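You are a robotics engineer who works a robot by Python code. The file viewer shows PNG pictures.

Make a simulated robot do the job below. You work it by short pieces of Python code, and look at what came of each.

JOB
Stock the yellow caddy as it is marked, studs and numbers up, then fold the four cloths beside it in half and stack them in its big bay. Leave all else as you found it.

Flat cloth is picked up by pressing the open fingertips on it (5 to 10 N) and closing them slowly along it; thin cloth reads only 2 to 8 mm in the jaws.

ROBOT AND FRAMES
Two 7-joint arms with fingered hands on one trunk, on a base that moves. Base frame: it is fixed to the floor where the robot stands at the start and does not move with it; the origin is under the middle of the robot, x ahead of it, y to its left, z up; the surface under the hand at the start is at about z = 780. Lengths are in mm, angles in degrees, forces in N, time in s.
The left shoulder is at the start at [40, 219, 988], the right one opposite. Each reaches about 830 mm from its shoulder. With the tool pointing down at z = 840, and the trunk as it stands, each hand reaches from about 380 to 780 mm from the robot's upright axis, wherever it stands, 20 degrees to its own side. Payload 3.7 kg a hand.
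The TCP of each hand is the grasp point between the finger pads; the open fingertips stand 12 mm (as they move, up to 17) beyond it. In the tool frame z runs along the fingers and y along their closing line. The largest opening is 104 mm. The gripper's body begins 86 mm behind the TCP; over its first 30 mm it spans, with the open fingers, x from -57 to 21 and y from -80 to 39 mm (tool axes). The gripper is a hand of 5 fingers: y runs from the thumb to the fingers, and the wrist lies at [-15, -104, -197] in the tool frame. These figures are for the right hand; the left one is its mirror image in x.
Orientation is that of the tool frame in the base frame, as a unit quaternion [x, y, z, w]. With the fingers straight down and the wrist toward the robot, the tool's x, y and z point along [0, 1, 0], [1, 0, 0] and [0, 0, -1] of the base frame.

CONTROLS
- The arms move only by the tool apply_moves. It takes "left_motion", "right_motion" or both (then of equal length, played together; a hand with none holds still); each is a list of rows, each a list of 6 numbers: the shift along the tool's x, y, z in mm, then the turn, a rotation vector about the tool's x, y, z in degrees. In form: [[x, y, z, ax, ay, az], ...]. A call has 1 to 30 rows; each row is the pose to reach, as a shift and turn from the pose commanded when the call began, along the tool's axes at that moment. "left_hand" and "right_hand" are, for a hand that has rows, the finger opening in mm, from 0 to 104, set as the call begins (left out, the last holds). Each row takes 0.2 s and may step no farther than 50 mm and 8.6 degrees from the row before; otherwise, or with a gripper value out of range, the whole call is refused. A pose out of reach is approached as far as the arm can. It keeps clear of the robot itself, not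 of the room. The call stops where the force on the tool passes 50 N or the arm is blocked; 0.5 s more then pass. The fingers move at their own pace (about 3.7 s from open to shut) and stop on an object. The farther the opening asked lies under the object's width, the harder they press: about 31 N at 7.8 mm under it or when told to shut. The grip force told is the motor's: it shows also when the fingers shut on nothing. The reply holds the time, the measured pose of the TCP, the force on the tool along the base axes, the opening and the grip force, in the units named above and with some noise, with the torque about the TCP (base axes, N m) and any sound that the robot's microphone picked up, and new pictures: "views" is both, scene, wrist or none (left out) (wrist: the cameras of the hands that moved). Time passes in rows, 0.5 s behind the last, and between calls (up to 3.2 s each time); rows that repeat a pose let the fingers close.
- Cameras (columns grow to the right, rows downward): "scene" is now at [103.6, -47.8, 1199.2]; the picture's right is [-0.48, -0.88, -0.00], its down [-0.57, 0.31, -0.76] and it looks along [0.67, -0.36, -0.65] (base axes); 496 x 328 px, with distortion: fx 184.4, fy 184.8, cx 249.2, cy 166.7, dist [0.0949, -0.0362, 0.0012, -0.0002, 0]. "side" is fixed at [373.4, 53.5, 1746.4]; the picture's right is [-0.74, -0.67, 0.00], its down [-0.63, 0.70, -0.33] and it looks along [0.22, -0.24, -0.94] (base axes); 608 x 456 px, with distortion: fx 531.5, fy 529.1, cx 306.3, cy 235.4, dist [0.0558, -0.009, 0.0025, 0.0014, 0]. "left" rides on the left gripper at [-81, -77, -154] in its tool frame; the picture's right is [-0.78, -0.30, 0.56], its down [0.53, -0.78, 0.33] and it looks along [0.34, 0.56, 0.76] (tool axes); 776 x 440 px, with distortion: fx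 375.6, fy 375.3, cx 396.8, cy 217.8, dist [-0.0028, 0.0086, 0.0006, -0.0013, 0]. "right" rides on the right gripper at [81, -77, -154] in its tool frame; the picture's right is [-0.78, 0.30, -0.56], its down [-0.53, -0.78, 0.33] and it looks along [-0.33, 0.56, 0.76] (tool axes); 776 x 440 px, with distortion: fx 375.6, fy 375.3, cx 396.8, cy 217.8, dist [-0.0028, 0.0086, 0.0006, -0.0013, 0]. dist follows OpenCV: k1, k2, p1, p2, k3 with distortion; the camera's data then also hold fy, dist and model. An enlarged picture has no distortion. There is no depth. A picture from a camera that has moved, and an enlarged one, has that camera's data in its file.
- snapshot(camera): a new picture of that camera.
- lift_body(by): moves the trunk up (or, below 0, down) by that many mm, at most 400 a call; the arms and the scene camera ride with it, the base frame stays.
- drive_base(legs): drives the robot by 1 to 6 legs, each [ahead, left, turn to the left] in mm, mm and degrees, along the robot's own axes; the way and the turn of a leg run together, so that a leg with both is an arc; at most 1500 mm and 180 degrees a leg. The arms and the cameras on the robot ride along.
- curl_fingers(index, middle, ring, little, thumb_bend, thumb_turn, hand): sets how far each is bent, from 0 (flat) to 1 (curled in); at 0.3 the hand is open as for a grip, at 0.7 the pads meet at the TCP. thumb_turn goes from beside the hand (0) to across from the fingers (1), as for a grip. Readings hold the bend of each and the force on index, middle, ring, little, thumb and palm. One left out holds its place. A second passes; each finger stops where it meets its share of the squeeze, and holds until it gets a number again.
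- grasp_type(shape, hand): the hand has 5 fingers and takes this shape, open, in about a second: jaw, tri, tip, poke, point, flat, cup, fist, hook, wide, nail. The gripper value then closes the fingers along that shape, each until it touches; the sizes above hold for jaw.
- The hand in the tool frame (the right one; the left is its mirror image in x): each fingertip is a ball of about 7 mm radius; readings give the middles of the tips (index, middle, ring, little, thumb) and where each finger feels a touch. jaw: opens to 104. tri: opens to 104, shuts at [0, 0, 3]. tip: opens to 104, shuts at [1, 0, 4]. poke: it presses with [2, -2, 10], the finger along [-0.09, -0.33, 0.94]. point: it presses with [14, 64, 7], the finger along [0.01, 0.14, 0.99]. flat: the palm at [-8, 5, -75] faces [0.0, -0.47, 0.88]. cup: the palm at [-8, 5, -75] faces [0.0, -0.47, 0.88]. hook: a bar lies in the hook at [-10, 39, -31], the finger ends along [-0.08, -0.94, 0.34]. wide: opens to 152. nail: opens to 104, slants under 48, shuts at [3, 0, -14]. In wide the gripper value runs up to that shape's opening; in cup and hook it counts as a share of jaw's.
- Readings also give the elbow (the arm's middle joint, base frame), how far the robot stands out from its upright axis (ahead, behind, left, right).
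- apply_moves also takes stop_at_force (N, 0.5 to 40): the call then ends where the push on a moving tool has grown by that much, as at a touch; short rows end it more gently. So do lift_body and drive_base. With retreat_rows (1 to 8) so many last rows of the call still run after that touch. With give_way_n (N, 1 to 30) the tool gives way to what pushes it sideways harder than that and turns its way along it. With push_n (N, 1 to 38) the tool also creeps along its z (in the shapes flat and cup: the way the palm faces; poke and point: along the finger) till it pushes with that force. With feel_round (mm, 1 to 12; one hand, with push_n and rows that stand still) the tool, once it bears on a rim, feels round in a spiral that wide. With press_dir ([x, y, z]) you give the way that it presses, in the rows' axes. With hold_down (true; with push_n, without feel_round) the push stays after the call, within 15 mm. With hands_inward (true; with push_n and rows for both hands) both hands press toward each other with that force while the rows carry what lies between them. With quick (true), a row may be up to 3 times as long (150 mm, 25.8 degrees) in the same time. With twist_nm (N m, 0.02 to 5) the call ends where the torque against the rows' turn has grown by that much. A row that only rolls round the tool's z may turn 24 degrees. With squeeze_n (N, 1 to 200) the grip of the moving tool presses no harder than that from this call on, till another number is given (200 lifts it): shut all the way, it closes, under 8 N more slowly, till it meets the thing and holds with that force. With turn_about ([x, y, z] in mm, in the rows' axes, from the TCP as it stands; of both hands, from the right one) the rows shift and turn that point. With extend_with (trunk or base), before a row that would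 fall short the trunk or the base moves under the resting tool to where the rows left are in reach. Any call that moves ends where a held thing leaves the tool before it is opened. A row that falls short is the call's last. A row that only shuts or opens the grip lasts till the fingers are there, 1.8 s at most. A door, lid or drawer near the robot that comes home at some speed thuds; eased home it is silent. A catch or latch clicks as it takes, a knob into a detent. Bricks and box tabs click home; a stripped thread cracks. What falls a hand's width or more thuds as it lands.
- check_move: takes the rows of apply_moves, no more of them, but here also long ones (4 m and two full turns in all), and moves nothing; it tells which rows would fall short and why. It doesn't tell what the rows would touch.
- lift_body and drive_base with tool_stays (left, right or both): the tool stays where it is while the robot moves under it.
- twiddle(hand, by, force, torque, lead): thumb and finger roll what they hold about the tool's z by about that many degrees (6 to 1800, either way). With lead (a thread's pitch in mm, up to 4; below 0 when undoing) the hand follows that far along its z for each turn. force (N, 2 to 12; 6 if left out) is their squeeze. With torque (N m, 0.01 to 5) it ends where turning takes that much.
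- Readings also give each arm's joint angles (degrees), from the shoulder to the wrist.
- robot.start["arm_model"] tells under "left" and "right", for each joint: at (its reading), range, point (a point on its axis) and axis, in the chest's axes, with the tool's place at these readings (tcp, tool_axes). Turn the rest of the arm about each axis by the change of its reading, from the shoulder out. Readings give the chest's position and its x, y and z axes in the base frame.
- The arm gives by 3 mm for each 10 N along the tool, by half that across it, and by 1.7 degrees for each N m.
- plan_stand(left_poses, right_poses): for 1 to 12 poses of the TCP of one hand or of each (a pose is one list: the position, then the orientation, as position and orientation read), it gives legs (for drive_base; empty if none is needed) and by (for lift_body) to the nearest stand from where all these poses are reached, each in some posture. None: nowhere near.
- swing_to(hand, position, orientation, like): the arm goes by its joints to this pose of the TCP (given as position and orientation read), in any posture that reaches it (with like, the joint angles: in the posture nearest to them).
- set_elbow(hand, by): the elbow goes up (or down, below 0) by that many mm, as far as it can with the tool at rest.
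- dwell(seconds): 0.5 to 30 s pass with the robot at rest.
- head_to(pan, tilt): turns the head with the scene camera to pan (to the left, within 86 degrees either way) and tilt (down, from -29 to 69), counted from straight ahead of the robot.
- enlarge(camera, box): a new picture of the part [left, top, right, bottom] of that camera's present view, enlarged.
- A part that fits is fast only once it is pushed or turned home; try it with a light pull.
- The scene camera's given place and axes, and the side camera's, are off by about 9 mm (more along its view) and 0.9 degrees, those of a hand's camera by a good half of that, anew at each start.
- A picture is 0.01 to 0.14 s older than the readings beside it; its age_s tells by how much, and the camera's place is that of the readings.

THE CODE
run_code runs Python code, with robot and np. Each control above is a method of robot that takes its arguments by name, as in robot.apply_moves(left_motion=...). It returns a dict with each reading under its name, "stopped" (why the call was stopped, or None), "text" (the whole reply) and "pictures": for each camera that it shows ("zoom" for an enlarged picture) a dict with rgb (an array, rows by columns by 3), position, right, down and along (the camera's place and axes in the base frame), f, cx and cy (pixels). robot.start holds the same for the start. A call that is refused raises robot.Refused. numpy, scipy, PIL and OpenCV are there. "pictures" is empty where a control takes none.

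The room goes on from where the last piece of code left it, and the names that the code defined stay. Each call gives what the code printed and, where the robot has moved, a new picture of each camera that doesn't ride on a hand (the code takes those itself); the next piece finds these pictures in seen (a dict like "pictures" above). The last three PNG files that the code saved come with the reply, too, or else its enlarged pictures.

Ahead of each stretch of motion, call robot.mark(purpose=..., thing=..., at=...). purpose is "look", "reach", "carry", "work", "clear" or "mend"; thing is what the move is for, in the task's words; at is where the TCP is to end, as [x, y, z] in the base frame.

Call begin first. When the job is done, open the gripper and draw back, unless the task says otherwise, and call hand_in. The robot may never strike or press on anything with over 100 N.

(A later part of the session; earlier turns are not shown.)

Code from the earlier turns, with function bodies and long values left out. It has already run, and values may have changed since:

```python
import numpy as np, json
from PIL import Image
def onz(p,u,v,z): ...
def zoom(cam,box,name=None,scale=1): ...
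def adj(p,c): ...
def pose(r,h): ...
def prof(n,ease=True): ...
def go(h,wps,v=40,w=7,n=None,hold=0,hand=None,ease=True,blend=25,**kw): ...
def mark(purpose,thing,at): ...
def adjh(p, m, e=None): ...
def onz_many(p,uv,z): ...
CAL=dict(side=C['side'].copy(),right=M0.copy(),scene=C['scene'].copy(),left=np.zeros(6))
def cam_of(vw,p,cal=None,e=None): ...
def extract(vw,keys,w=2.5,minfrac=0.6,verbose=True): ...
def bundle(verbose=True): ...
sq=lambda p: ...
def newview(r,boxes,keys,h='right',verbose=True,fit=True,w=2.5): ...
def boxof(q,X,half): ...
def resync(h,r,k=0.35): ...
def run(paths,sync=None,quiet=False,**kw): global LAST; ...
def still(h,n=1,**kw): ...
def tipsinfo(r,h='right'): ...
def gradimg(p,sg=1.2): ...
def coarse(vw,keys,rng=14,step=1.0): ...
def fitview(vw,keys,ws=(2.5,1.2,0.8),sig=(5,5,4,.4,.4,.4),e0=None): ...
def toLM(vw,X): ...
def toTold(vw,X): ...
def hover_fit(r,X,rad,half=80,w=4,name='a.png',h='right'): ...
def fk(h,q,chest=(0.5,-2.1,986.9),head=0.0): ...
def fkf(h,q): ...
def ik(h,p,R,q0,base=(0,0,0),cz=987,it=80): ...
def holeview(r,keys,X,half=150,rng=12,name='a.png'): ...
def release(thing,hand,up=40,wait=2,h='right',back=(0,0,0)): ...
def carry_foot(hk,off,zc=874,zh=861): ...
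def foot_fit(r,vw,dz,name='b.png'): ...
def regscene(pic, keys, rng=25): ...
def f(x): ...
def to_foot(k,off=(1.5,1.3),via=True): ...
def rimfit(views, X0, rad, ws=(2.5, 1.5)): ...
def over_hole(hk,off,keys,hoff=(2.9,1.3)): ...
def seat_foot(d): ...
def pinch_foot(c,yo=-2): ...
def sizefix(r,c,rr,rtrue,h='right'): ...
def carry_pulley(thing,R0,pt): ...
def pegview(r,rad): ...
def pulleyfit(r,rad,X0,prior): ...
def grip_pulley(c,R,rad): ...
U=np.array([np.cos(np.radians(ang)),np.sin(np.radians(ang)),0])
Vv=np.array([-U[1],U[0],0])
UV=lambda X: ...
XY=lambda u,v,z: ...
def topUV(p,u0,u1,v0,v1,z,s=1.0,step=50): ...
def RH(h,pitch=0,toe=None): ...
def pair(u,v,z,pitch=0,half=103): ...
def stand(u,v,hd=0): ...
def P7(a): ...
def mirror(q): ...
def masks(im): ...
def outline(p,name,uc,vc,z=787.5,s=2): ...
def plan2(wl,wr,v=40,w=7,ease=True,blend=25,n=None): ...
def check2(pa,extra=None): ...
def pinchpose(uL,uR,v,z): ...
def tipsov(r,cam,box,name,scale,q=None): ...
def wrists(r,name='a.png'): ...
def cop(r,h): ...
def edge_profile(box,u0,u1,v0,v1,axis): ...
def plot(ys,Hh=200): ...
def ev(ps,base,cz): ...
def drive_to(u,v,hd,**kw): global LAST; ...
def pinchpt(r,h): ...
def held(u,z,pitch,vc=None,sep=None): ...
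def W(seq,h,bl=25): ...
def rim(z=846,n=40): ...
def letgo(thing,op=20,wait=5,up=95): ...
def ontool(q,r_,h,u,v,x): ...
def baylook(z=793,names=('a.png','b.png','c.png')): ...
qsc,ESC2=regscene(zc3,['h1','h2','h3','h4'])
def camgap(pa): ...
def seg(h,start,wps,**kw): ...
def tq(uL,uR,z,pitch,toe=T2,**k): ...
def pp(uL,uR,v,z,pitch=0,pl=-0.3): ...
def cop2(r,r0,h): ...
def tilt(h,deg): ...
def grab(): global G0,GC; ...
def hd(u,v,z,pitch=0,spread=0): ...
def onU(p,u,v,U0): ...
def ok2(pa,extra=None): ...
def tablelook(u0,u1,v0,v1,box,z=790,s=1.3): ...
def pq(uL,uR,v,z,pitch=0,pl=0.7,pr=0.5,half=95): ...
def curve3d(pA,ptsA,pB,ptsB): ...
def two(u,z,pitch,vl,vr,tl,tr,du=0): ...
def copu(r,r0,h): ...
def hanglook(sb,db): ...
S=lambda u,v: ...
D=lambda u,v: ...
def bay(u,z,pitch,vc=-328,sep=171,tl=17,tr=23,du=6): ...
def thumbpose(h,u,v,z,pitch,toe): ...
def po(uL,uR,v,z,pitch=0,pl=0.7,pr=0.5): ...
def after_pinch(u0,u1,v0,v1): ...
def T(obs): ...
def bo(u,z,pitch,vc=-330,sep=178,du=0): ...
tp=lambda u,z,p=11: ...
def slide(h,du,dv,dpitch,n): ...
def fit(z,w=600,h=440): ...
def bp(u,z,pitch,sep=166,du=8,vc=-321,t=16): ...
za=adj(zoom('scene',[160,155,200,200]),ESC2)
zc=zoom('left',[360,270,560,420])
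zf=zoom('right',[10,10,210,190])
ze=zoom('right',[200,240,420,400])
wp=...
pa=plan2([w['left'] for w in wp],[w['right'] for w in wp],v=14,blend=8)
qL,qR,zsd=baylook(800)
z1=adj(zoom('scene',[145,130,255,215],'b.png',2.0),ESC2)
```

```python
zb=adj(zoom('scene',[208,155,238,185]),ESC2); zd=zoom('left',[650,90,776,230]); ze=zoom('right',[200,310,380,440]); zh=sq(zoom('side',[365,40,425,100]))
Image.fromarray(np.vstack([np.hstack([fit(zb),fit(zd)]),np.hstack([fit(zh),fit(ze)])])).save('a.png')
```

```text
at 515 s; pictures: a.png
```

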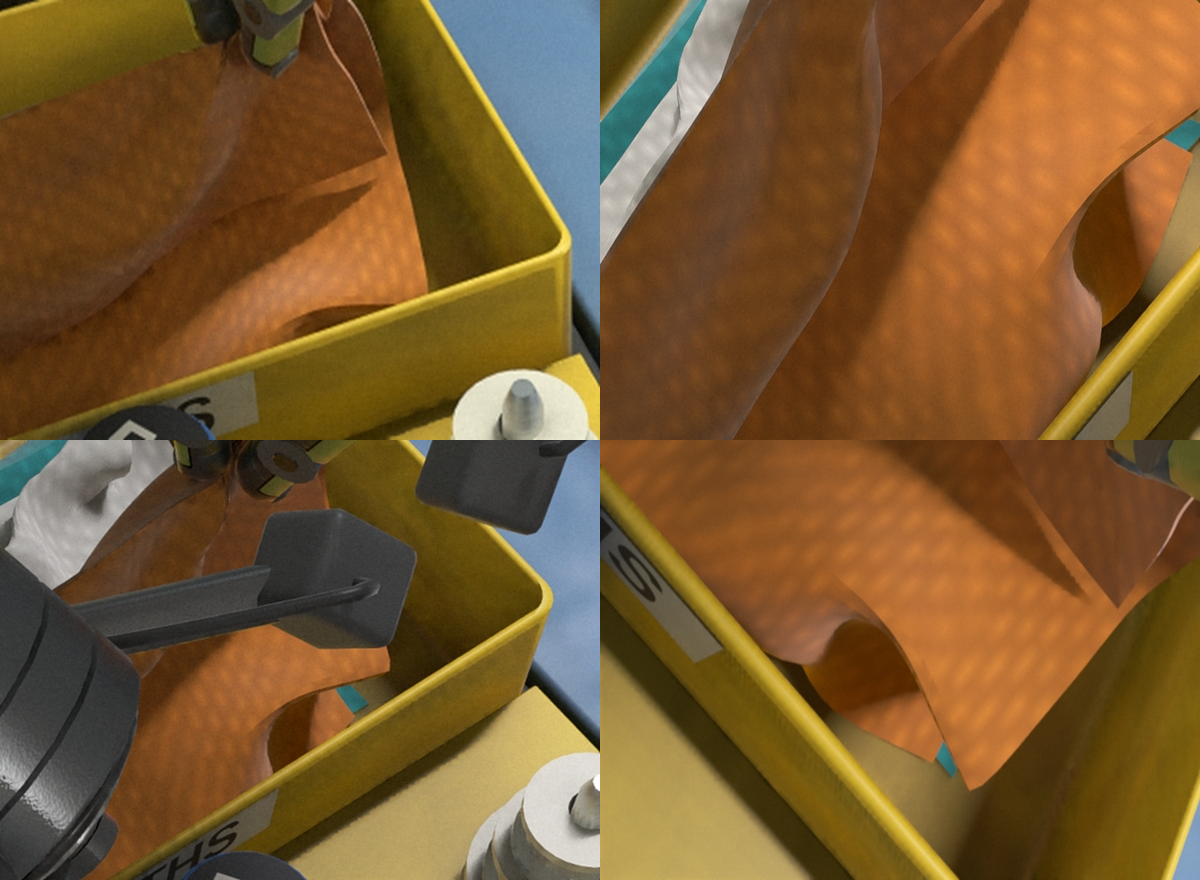

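```python
def fp(z,x,y): H,W_=z['rgb'].shape[:2]; return (z,x/600*W_,y/440*H)
zdd=adj(zd,np.r_[-7*Vv+2*U,0,0,0]); zee=adjh(ze,CAL['right'])
print('lower corner'); T([fp(zdd,590,153),fp(zee,335,322)]); T([fp(zh,353,278),fp(zee,335,322)])
print('outer point'); T([fp(zh,389,232),fp(zee,372,349)])
print('tunnel root'); T([fp(zdd,500,320),fp(zee,205,225)])
print('tunnel top'); T([fp(zdd,480,225),fp(zee,255,178)])
print('flap corner'); T([fp(zb,385,153),fp(zee,518,166)])
```

```text
lower corner
[ 794.  -442.9  780.6] [0.6, 0.6]
[ 791.4 -443.2  781.8] [1.8, 1.8]
outer point
[ 783.3 -442.4  813. ] [2.0, 2.0]
tunnel root
[ 782.7 -401.3  794.1] [0.4, 0.4]
tunnel top
[ 782.8 -396.3  833.3] [0.8, 0.8]
flap corner
[ 819.8 -441.6  840.7] [0.7, 0.7]
at 515 s; pictures: none, as the robot has not moved
```

```python
wp=[bp(886,918,14,du=-8,sep=166,vc=-323)]
pa=plan2([w['left'] for w in wp],[w['right'] for w in wp],v=16,blend=8)
ok2(pa); camgap({h:pa[h][::2] for h in pa}); mark('work','draw the lower half of the orange cloth flat',wp[-1]['right'][0])
r=run(pa)
qL,qR,zsd=baylook(797)
z1=adj(zoom('scene',[145,130,255,215],'b.png',2.0),ESC2)
Image.fromarray(np.vstack([qL['rgb'],qR['rgb']])).save('a.png')
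```

```text
[(51, 148, 146), (51, 149, 145), (51, 150, 143), (51, 151, 143)]
t=517.2 stop=None
 left p=[813.7, -411.0, 917.7] F=[0.3, -0.1, -0.2] M=[-0.02, 0.02, 0.0] w=0.0 gf=20.4 ff=[0.0, 0.0, 0.0, 0.0, 0.0, 0.1]
 right p=[789.2, -579.6, 918.2] F=[-0.4, 0.2, 0.8] M=[-0.02, 0.04, -0.01] w=0.0 gf=15.5 ff=[0.0, 0.1, 0.0, 0.0, 0.1, 0.0]
 left joints allow a turn about the tool's z of: [10.0, -50.0] | right joints allow a turn about the tool's z of: [90.0, -50.0] | stops so far: 1, the hardest at 63 N
at 518 s; pictures: scene, side, c.png, b.png, a.png
```

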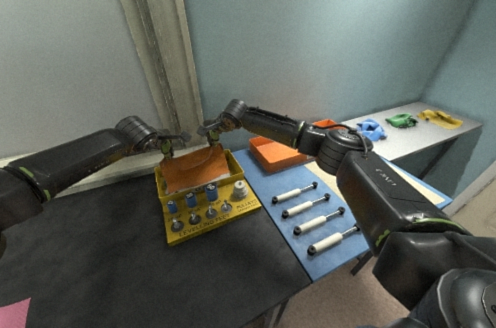

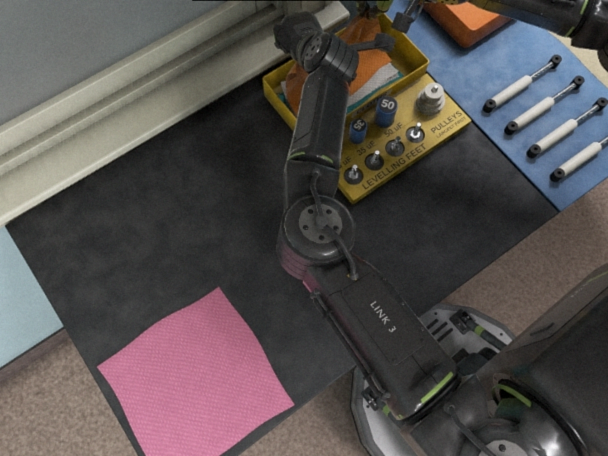

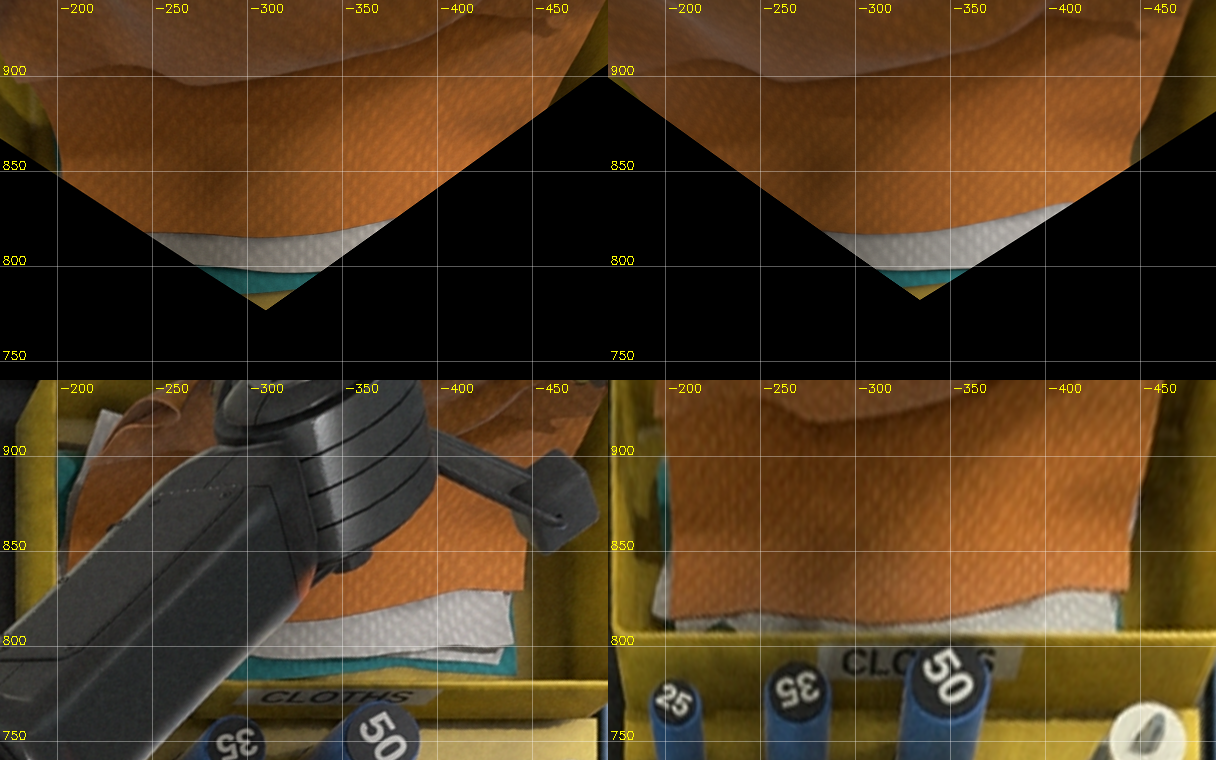

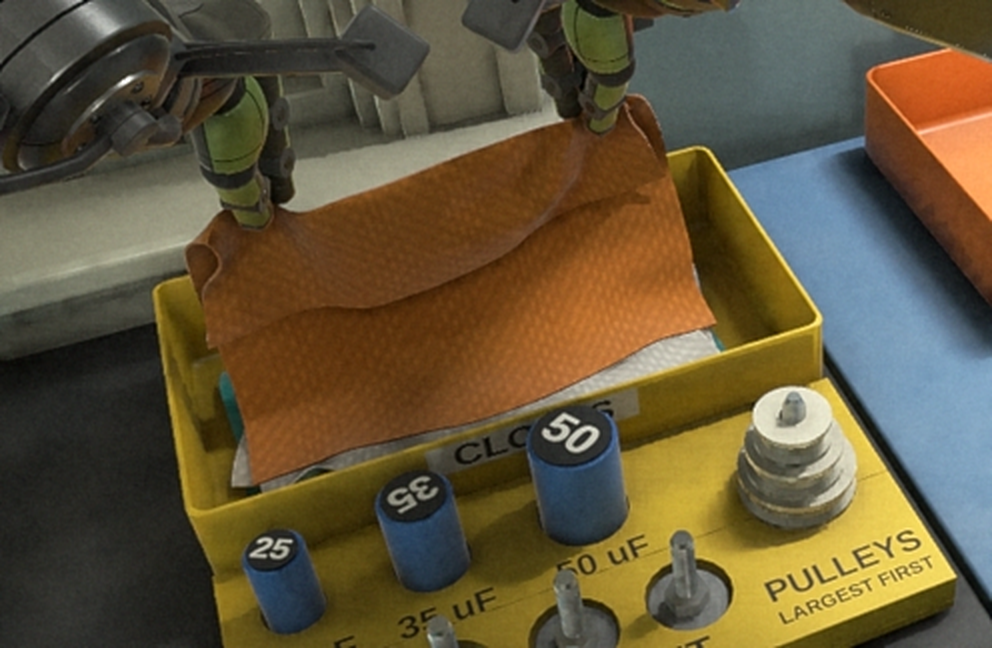

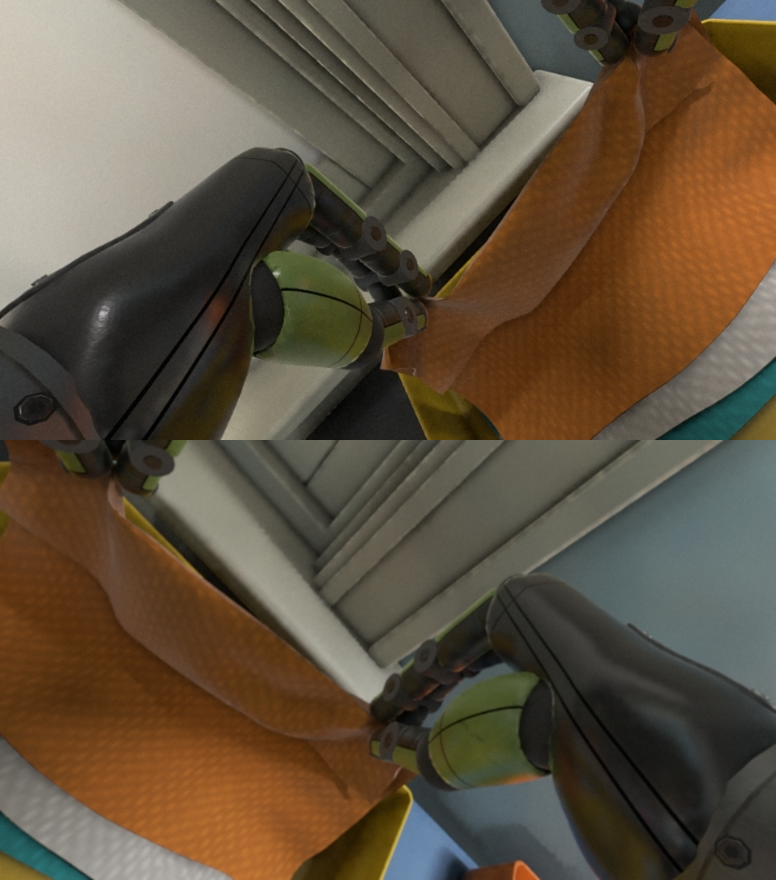

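```python
wp=[bp(826,916,8,du=6,sep=166,vc=-323)]
pa=plan2([w['left'] for w in wp],[w['right'] for w in wp],v=16,blend=8)
ok2(pa); camgap({h:pa[h][::2] for h in pa}); mark('work','lay the orange cloth on the stack',wp[-1]['right'][0])
r=run(pa)
qL,qR,zsd=baylook(797)
z1=adj(zoom('scene',[145,130,255,215],'b.png',2.0),ESC2)
Image.fromarray(np.vstack([qL['rgb'],qR['rgb']])).save('a.png')
```

```text
[(51, 151, 142), (50, 148, 144), (50, 146, 147), (50, 145, 148)]
t=519.4 stop=None
 left p=[762.8, -398.6, 916.0] F=[0.3, 0.0, 0.0] M=[-0.02, 0.04, -0.01] w=0.0 gf=19.6 ff=[0.1, 0.1, 0.0, 0.1, 0.0, 0.1]
 right p=[722.4, -564.7, 915.9] F=[-0.3, -0.1, 0.8] M=[0.02, 0.03, 0.0] w=0.0 gf=15.6 ff=[0.0, 0.1, 0.1, 0.0, 0.0, 0.0]
 left joints allow a turn about the tool's z of: [20.0, -60.0] | right joints allow a turn about the tool's z of: [120.0, -80.0] | stops so far: 1, the hardest at 63 N
at 520 s; pictures: scene, side, c.png, b.png, a.png
```

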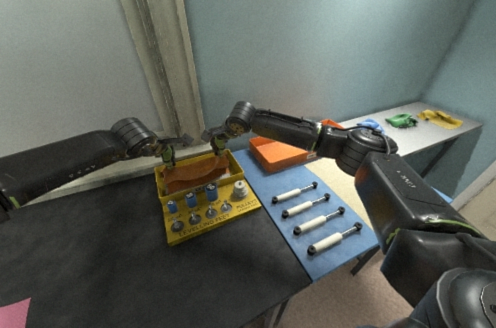

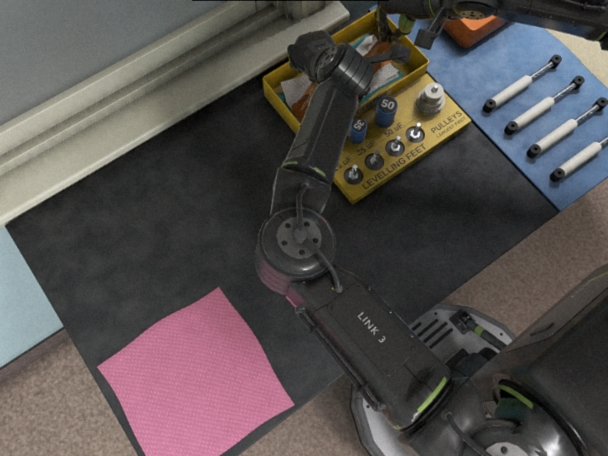

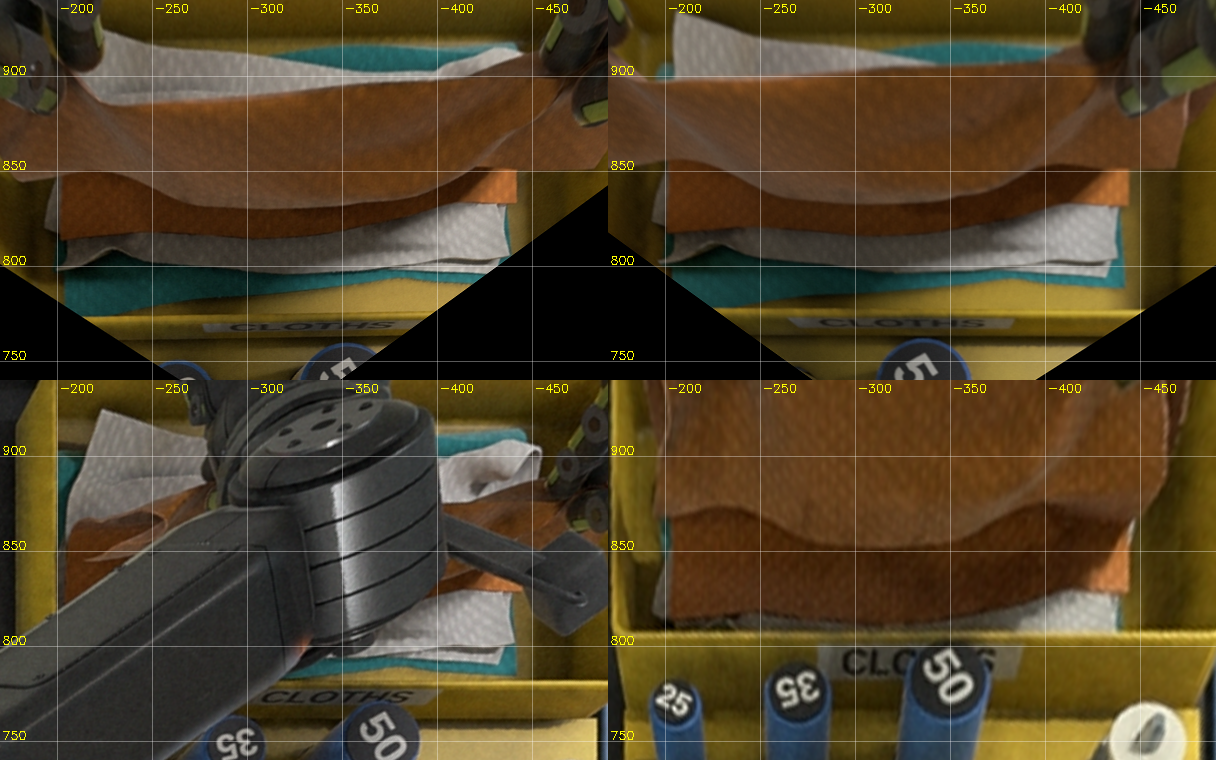

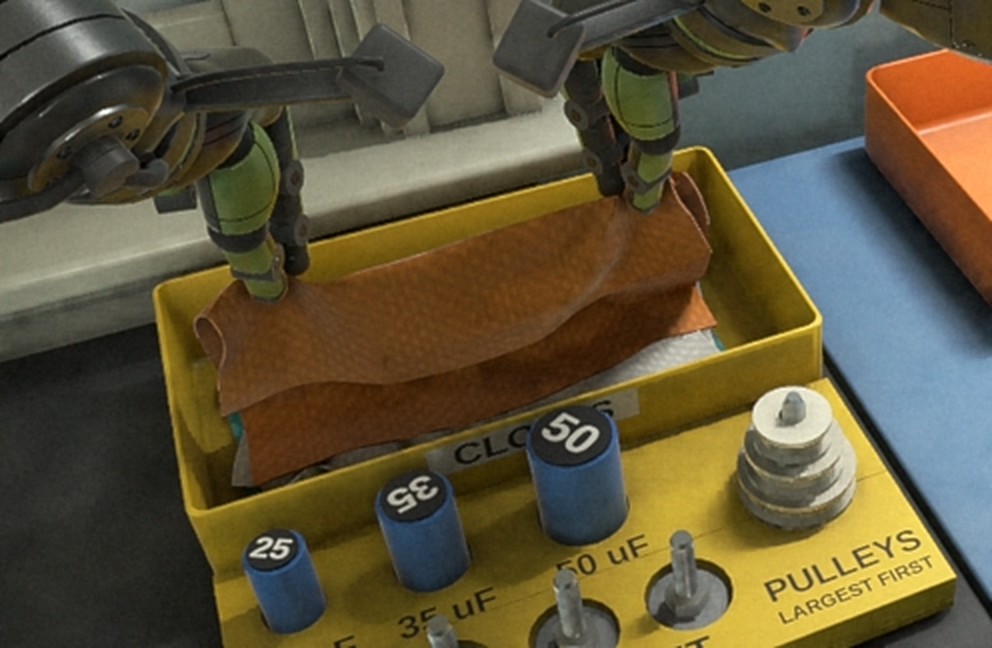

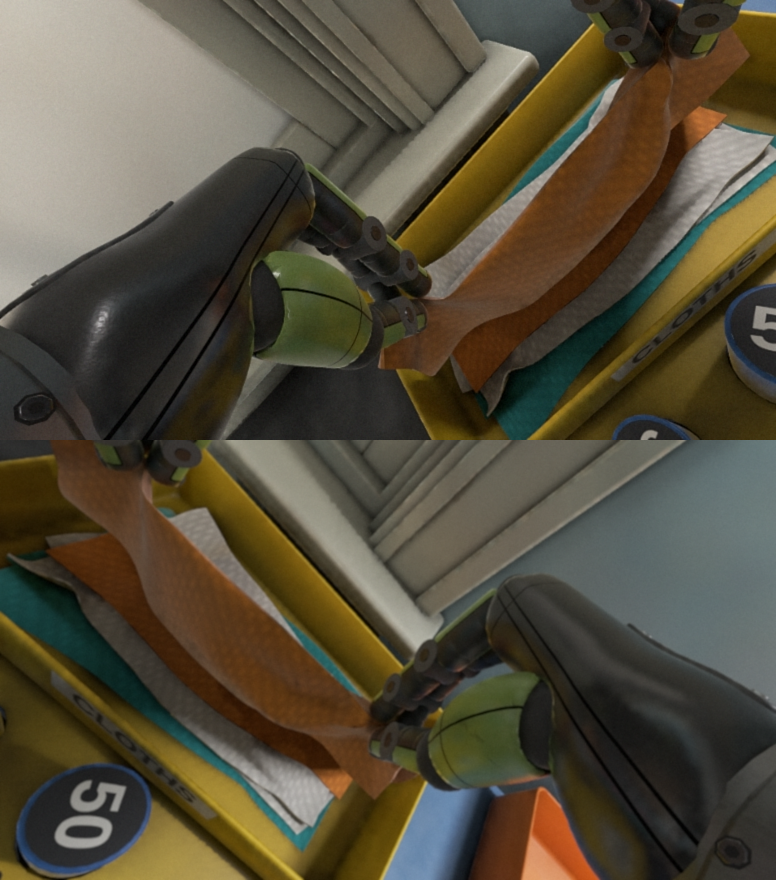

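```python
def bq(u,z,pitch,du=0,dz=0,sep=166,vc=-323):
    w=bp(u,z,pitch,du=du,sep=sep,vc=vc)
    return {'left':(w['left'][0]+[0,0,dz/2],w['left'][1]),'right':(w['right'][0]-[0,0,dz/2],w['right'][1])}
wp=[bq(808,940,6,du=2,dz=6),bq(790,957,5,du=0,dz=10)]
pa=plan2([w['left'] for w in wp],[w['right'] for w in wp],v=16,blend=8)
ok2(pa); camgap({h:pa[h][::2] for h in pa}); mark('work','lay the orange cloth on the stack',wp[-1]['right'][0])
r=run(pa)
qL,qR,zsd=baylook(799)
z1=adj(zoom('scene',[145,130,255,215],'b.png',2.0),ESC2)
Image.fromarray(np.vstack([qL['rgb'],qR['rgb']])).save('a.png')
```

```text
[(51, 145, 149), (50, 147, 147), (51, 148, 146)]
t=521.6 stop=None
 left p=[723.5, -391.7, 961.8] F=[0.4, 0.0, -0.3] M=[-0.04, 0.03, -0.02] w=0.0 gf=20.4 ff=[0.1, 0.0, 0.0, 0.1, 0.0, 0.1]
 right p=[691.1, -558.1, 952.2] F=[-0.3, 0.4, 0.5] M=[-0.04, -0.01, -0.04] w=0.0 gf=16.2 ff=[0.1, 0.1, 0.1, 0.1, 0.0, 0.1]
 left joints allow a turn about the tool's z of: [20.0, -80.0] | right joints allow a turn about the tool's z of: [130.0, -90.0] | stops so far: 1, the hardest at 63 N
at 522 s; pictures: scene, side, c.png, b.png, a.png
```

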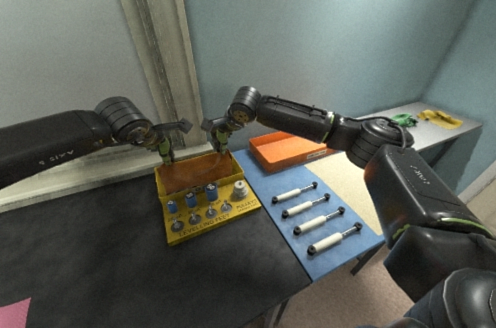

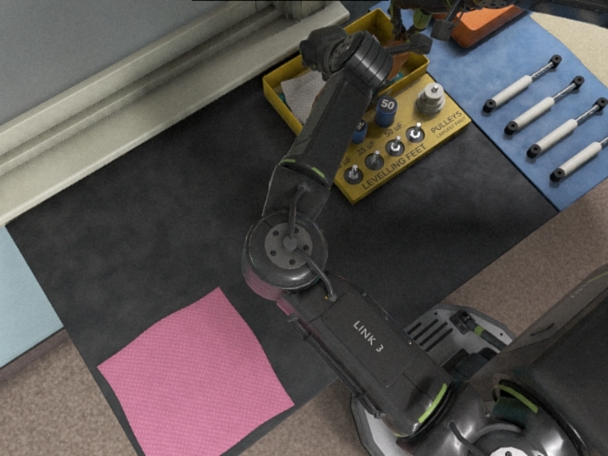

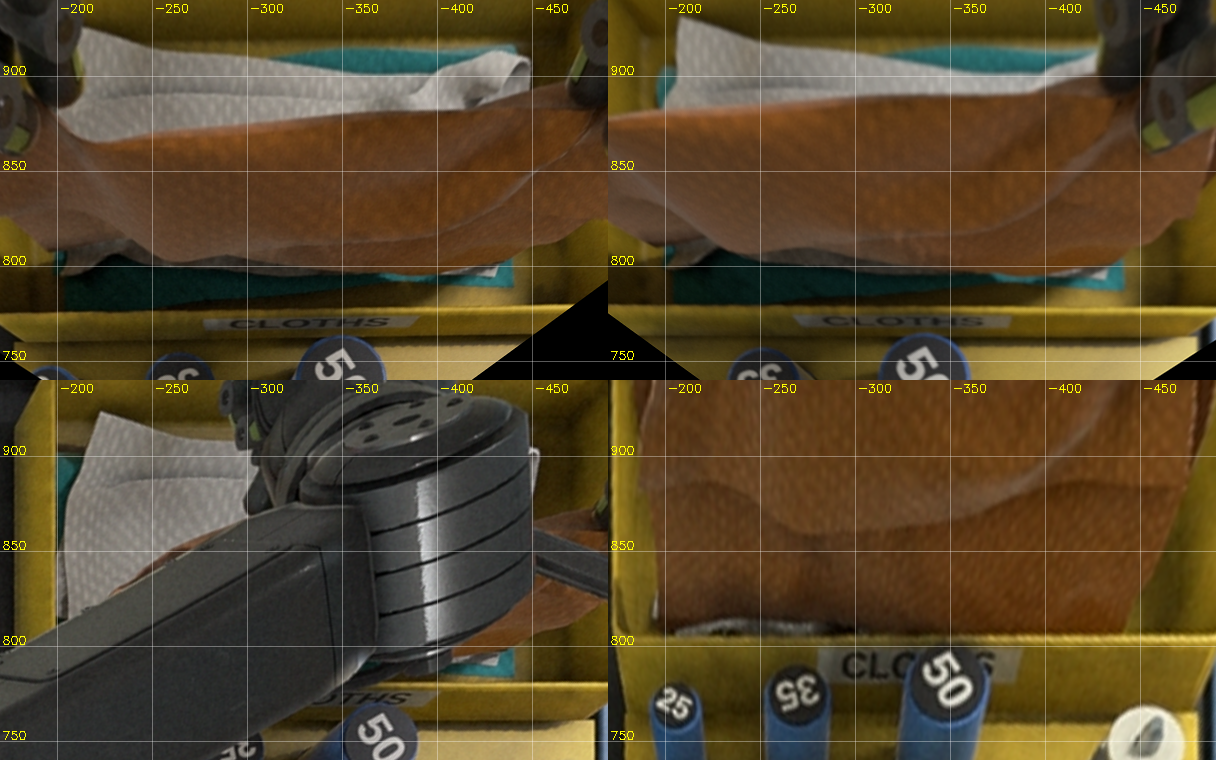

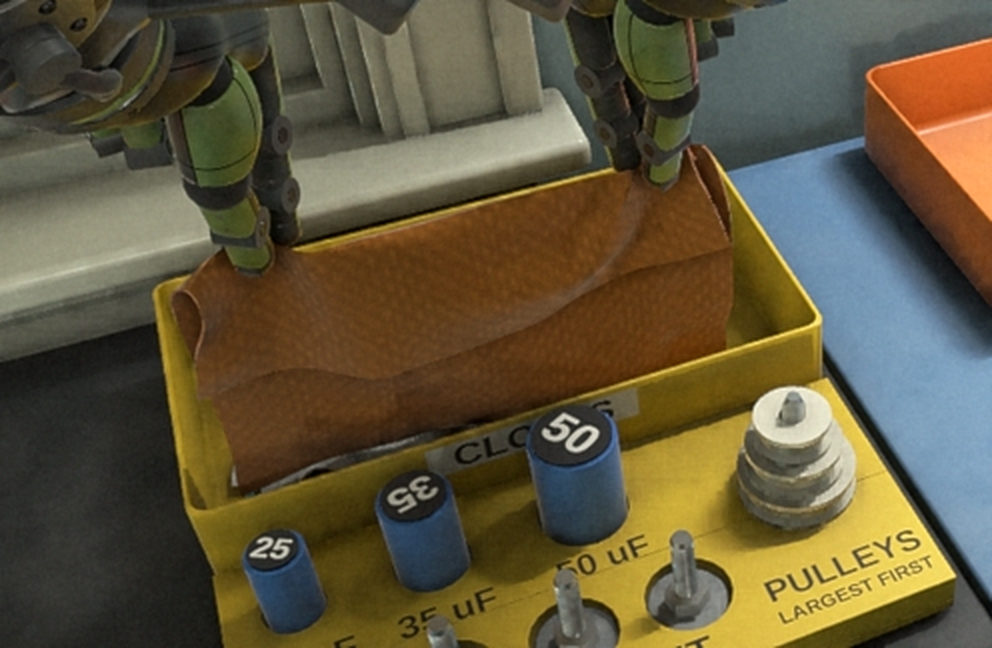

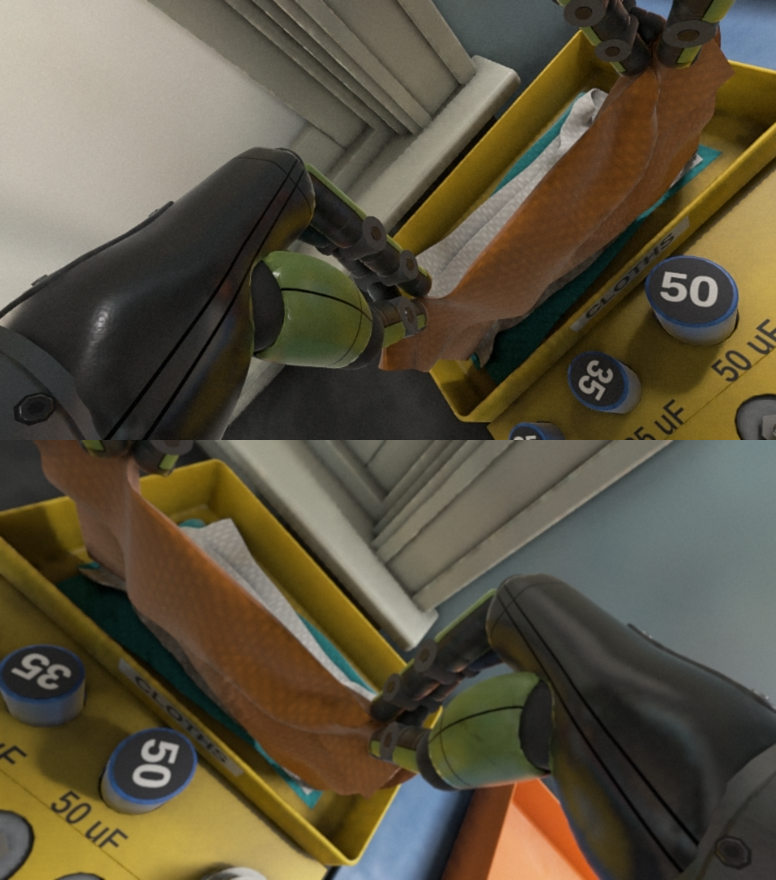

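```python
wp=[bq(783,970,5,du=-4,dz=4)]
pa=plan2([w['left'] for w in wp],[w['right'] for w in wp],v=12,blend=8)
wp2=[bq(783,956,5,du=-6,dz=4),bq(792,940,6,du=-2,dz=4),bq(828,922,8,du=4),bq(854,918,11,du=8)]
pa={h:pa[h]+[pa[h][-1]]+seg(h,pa[h][-1],[w[h] for w in wp2],n=9,blend=8) for h in pa}
ok2(pa); camgap({h:pa[h][::3] for h in pa}); mark('work','lay the orange cloth on the stack',wp2[-1]['right'][0])
r=run(pa)
qL,qR,zsd=baylook(798)
z1=adj(zoom('scene',[145,130,255,215],'b.png',2.0),ESC2)
Image.fromarray(np.vstack([qL['rgb'],qR['rgb']])).save('a.png')
```

```text
[(50, 148, 144), (51, 149, 144), (50, 148, 145), (50, 146, 148), (50, 144, 149)]
t=525.2 stop=None
 left p=[790.1, -405.4, 917.5] F=[0.6, -0.1, 0.0] M=[0.0, 0.07, -0.01] w=0.0 gf=20.2 ff=[0.1, 0.0, 0.1, 0.0, 0.0, 0.0]
 right p=[750.0, -570.5, 918.1] F=[-0.4, 0.0, 0.8] M=[-0.01, 0.01, -0.01] w=0.0 gf=16.3 ff=[0.0, 0.1, 0.1, 0.1, 0.1, 0.0]
 left joints allow a turn about the tool's z of: [20.0, -50.0] | right joints allow a turn about the tool's z of: [110.0, -70.0] | stops so far: 1, the hardest at 63 N
at 525 s; pictures: scene, side, c.png, b.png, a.png
```

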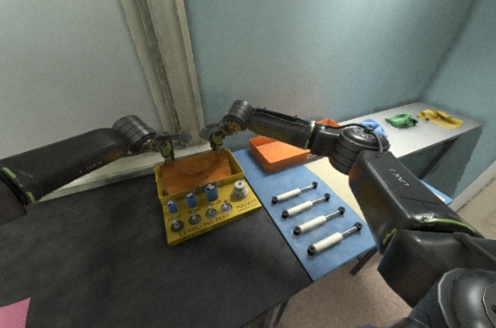

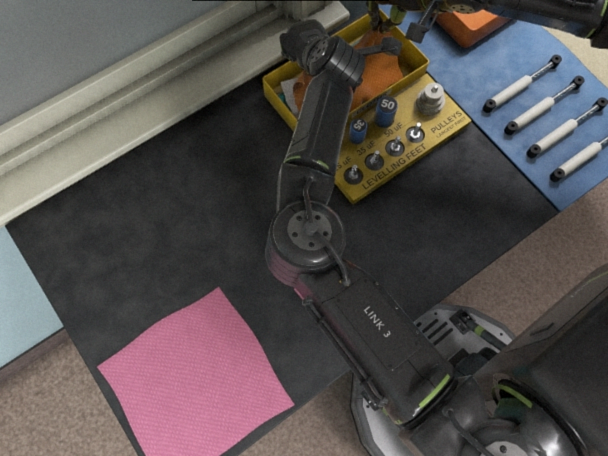

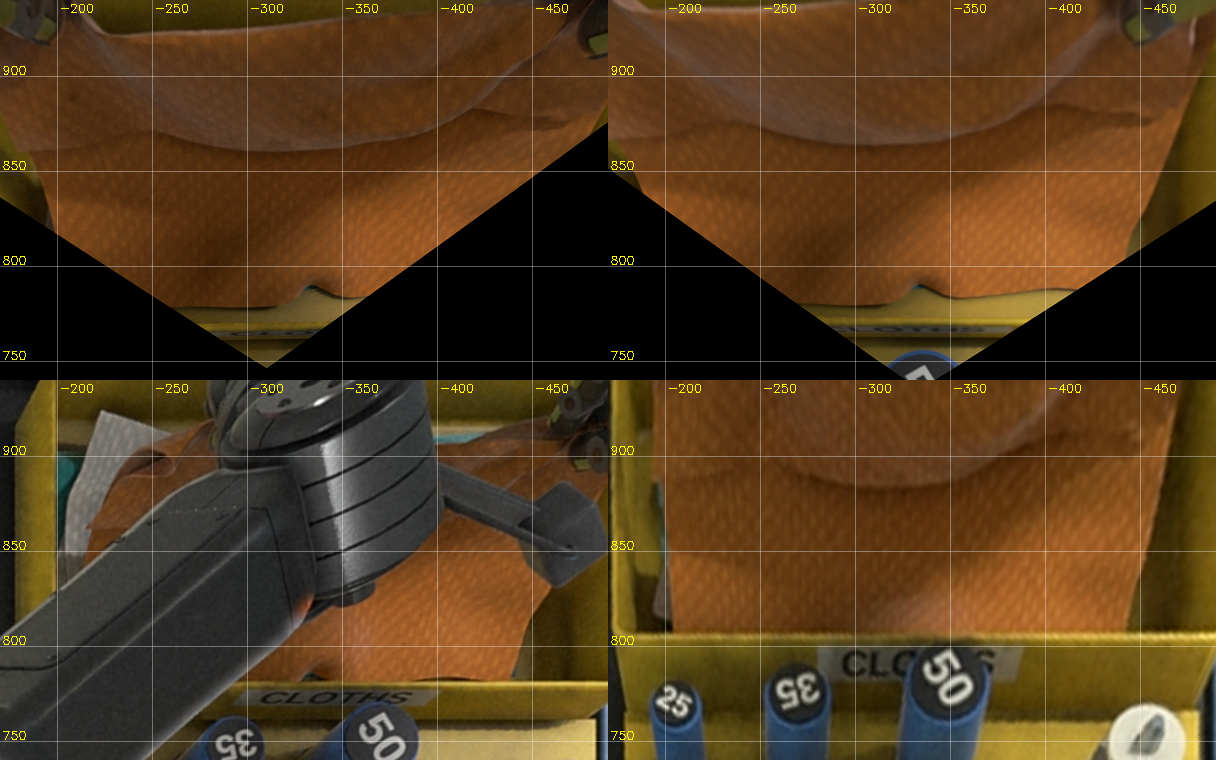

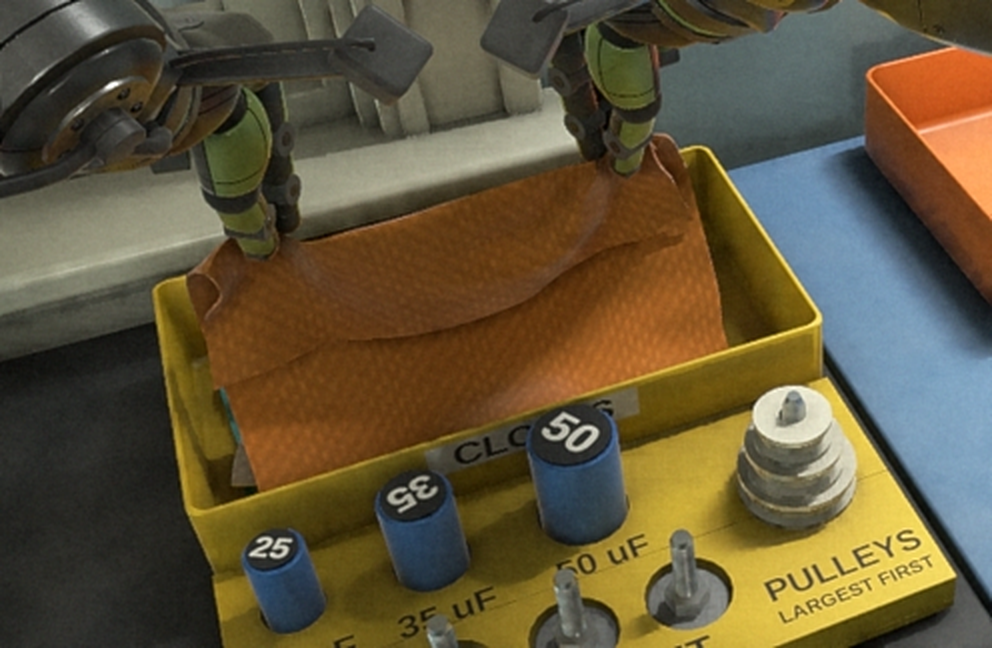

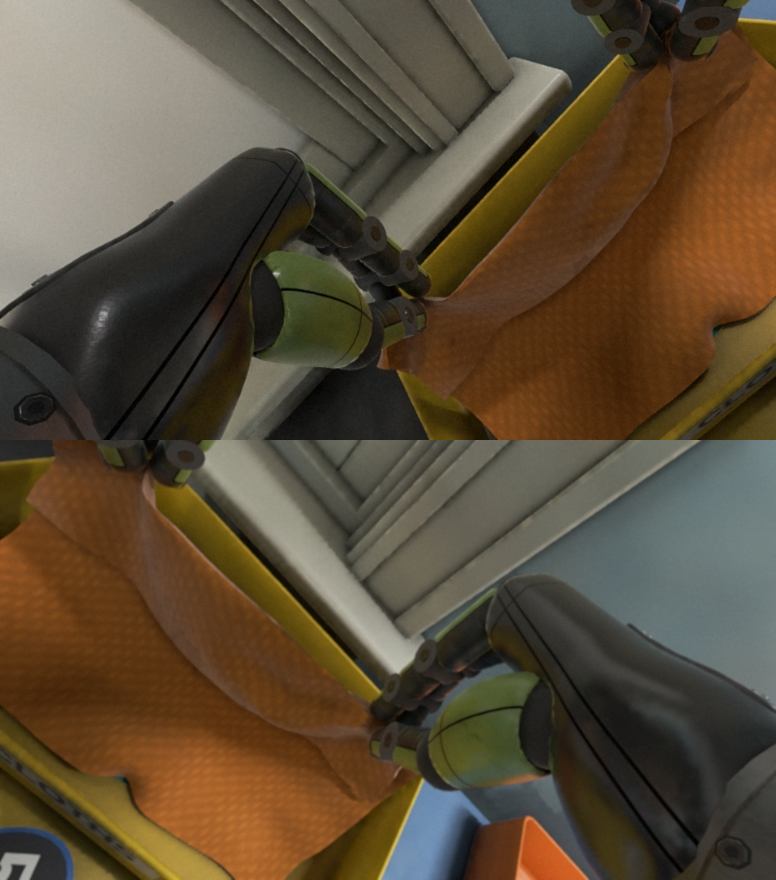

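```python
wp=[bq(820,902,8,du=4,dz=4),bq(794,886,7,du=2,dz=10),bq(793,872,7,du=2,dz=14),bq(816,850,9,du=8,dz=8),bq(842,826,11,du=12,dz=0)]
pa=plan2([w['left'] for w in wp],[w['right'] for w in wp],v=15,blend=6)
ok2(pa); camgap({h:pa[h][::3] for h in pa}); print(len(pa['left'])); mark('work','fold the orange cloth edge to edge',wp[-1]['right'][0])
r=run(pa)
qL,qR,zsd=baylook(800)
z1=adj(zoom('scene',[145,130,255,215],'b.png',2.0),ESC2)
Image.fromarray(np.vstack([qL['rgb'],qR['rgb']])).save('a.png')
```

```text
[(50, 144, 148), (50, 147, 146), (50, 145, 148), (51, 143, 151), (51, 142, 151)]
13
t=528.4 stop=None
 left p=[780.8, -403.8, 826.3] F=[0.0, -0.1, 0.0] M=[-0.02, 0.0, 0.01] w=0.0 gf=19.8 ff=[0.0, 0.0, 0.1, 0.0, 0.0, 0.0]
 right p=[735.0, -568.2, 825.4] F=[-0.5, 0.1, 0.9] M=[-0.01, 0.02, -0.01] w=0.0 gf=16.4 ff=[0.0, 0.0, 0.0, 0.1, 0.0, 0.1]
 left joints allow a turn about the tool's z of: [20.0, -50.0] | right joints allow a turn about the tool's z of: [110.0, -70.0] | stops so far: 1, the hardest at 63 N
at 528 s; pictures: scene, side, c.png, b.png, a.png
```

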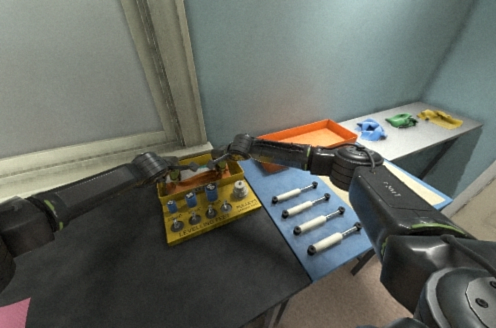

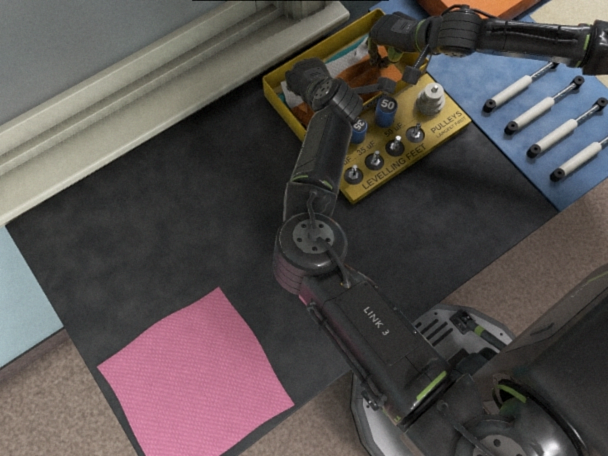

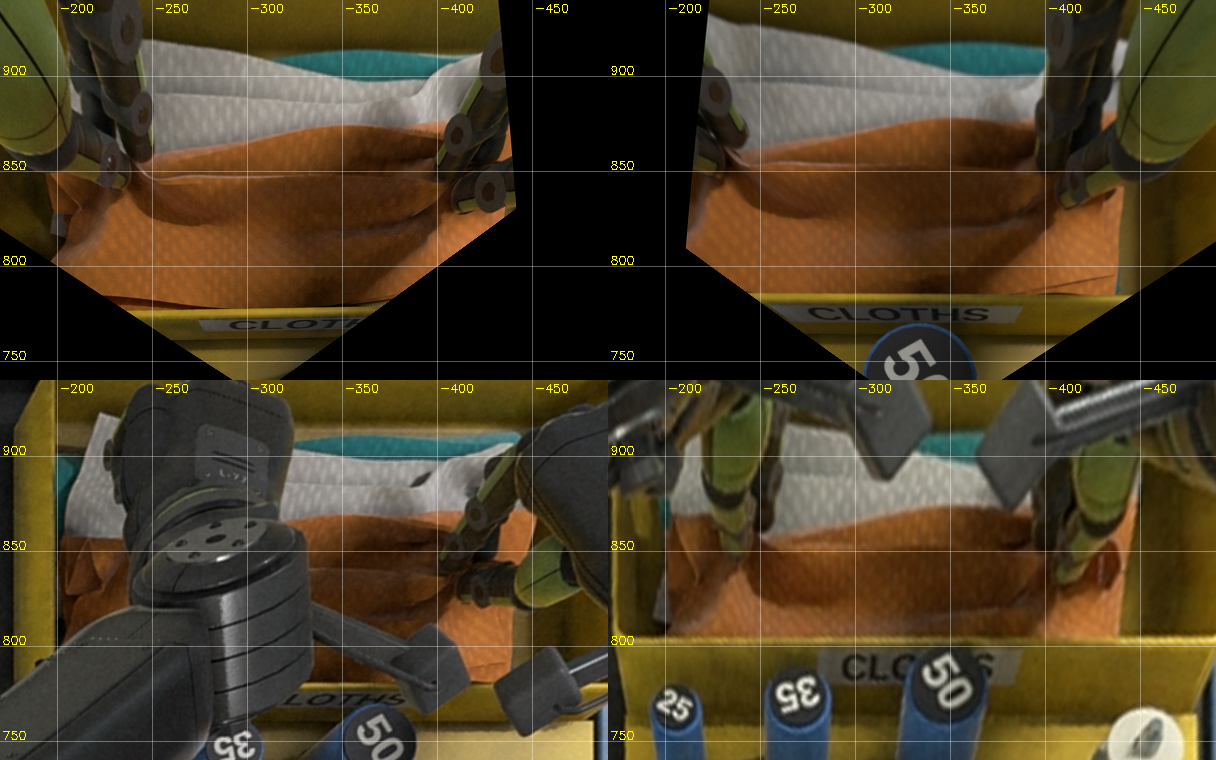

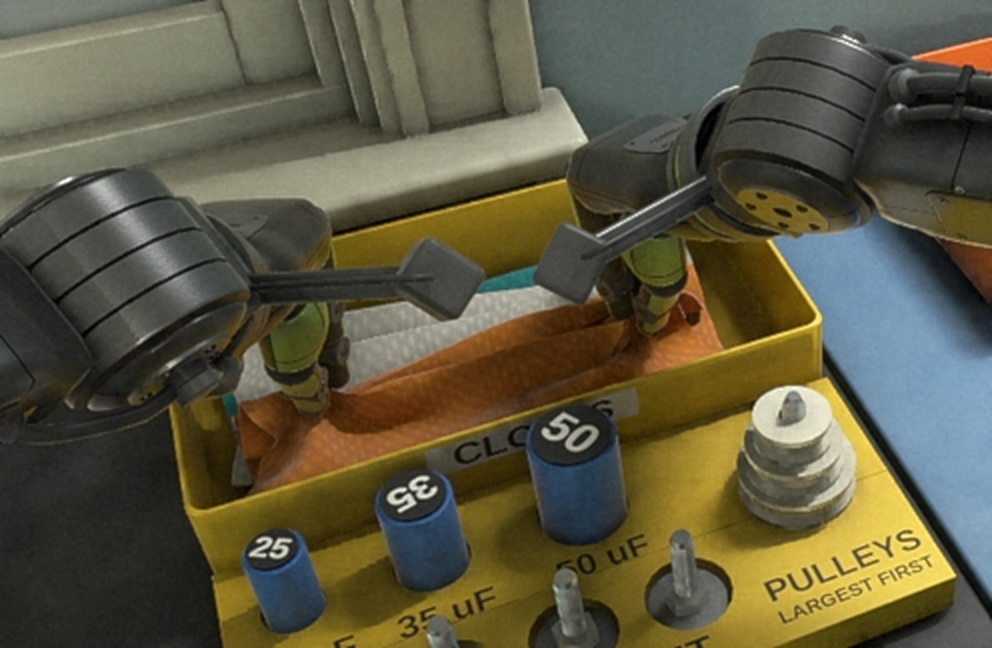

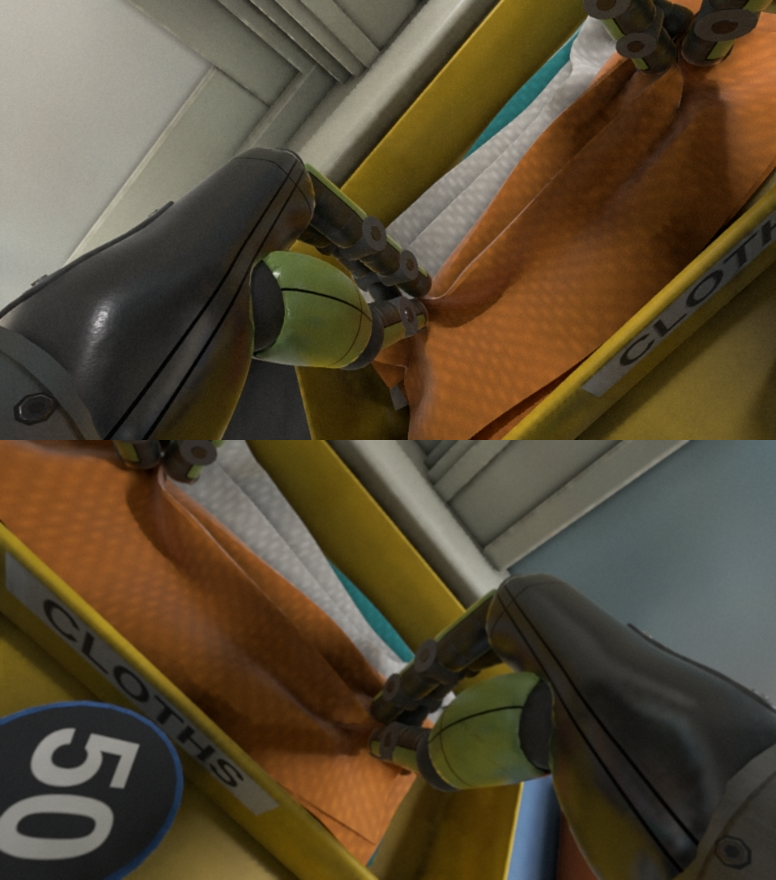

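```python
wp=[bq(838,858,11,du=12,dz=6),bq(846,874,12,du=12,dz=12),bq(872,860,17,du=8,dz=10),bq(890,832,21,du=6,dz=2)]
pa=plan2([w['left'] for w in wp],[w['right'] for w in wp],v=15,blend=8)
ok2(pa); camgap({h:pa[h][::3] for h in pa}); print(len(pa['left'])); mark('work','fold the orange cloth edge to edge',wp[-1]['right'][0])
r=run(pa)
qL,qR,zsd=baylook(802)
z1=adj(zoom('scene',[145,130,255,215],'b.png',2.0),ESC2)
Image.fromarray(np.vstack([qL['rgb'],qR['rgb']])).save('a.png')
```

```text
[(51, 142, 152), (51, 143, 151), (51, 144, 150), (50, 145, 149)]
10
t=530.7 stop=None
 left p=[825.8, -412.6, 833.3] F=[0.3, -0.2, -0.1] M=[-0.02, 0.02, 0.0] w=0.0 gf=19.6 ff=[0.0, 0.0, 0.0, 0.0, 0.0, 0.0]
 right p=[785.4, -578.6, 831.9] F=[-0.4, 0.1, 1.3] M=[0.01, 0.08, 0.0] w=0.0 gf=16.0 ff=[0.0, 0.0, 0.0, 0.0, 0.1, 0.1]
 left joints allow a turn about the tool's z of: [10.0, -40.0] | right joints allow a turn about the tool's z of: [100.0, -10.0] | stops so far: 1, the hardest at 63 N
at 531 s; pictures: scene, side, c.png, b.png, a.png
```

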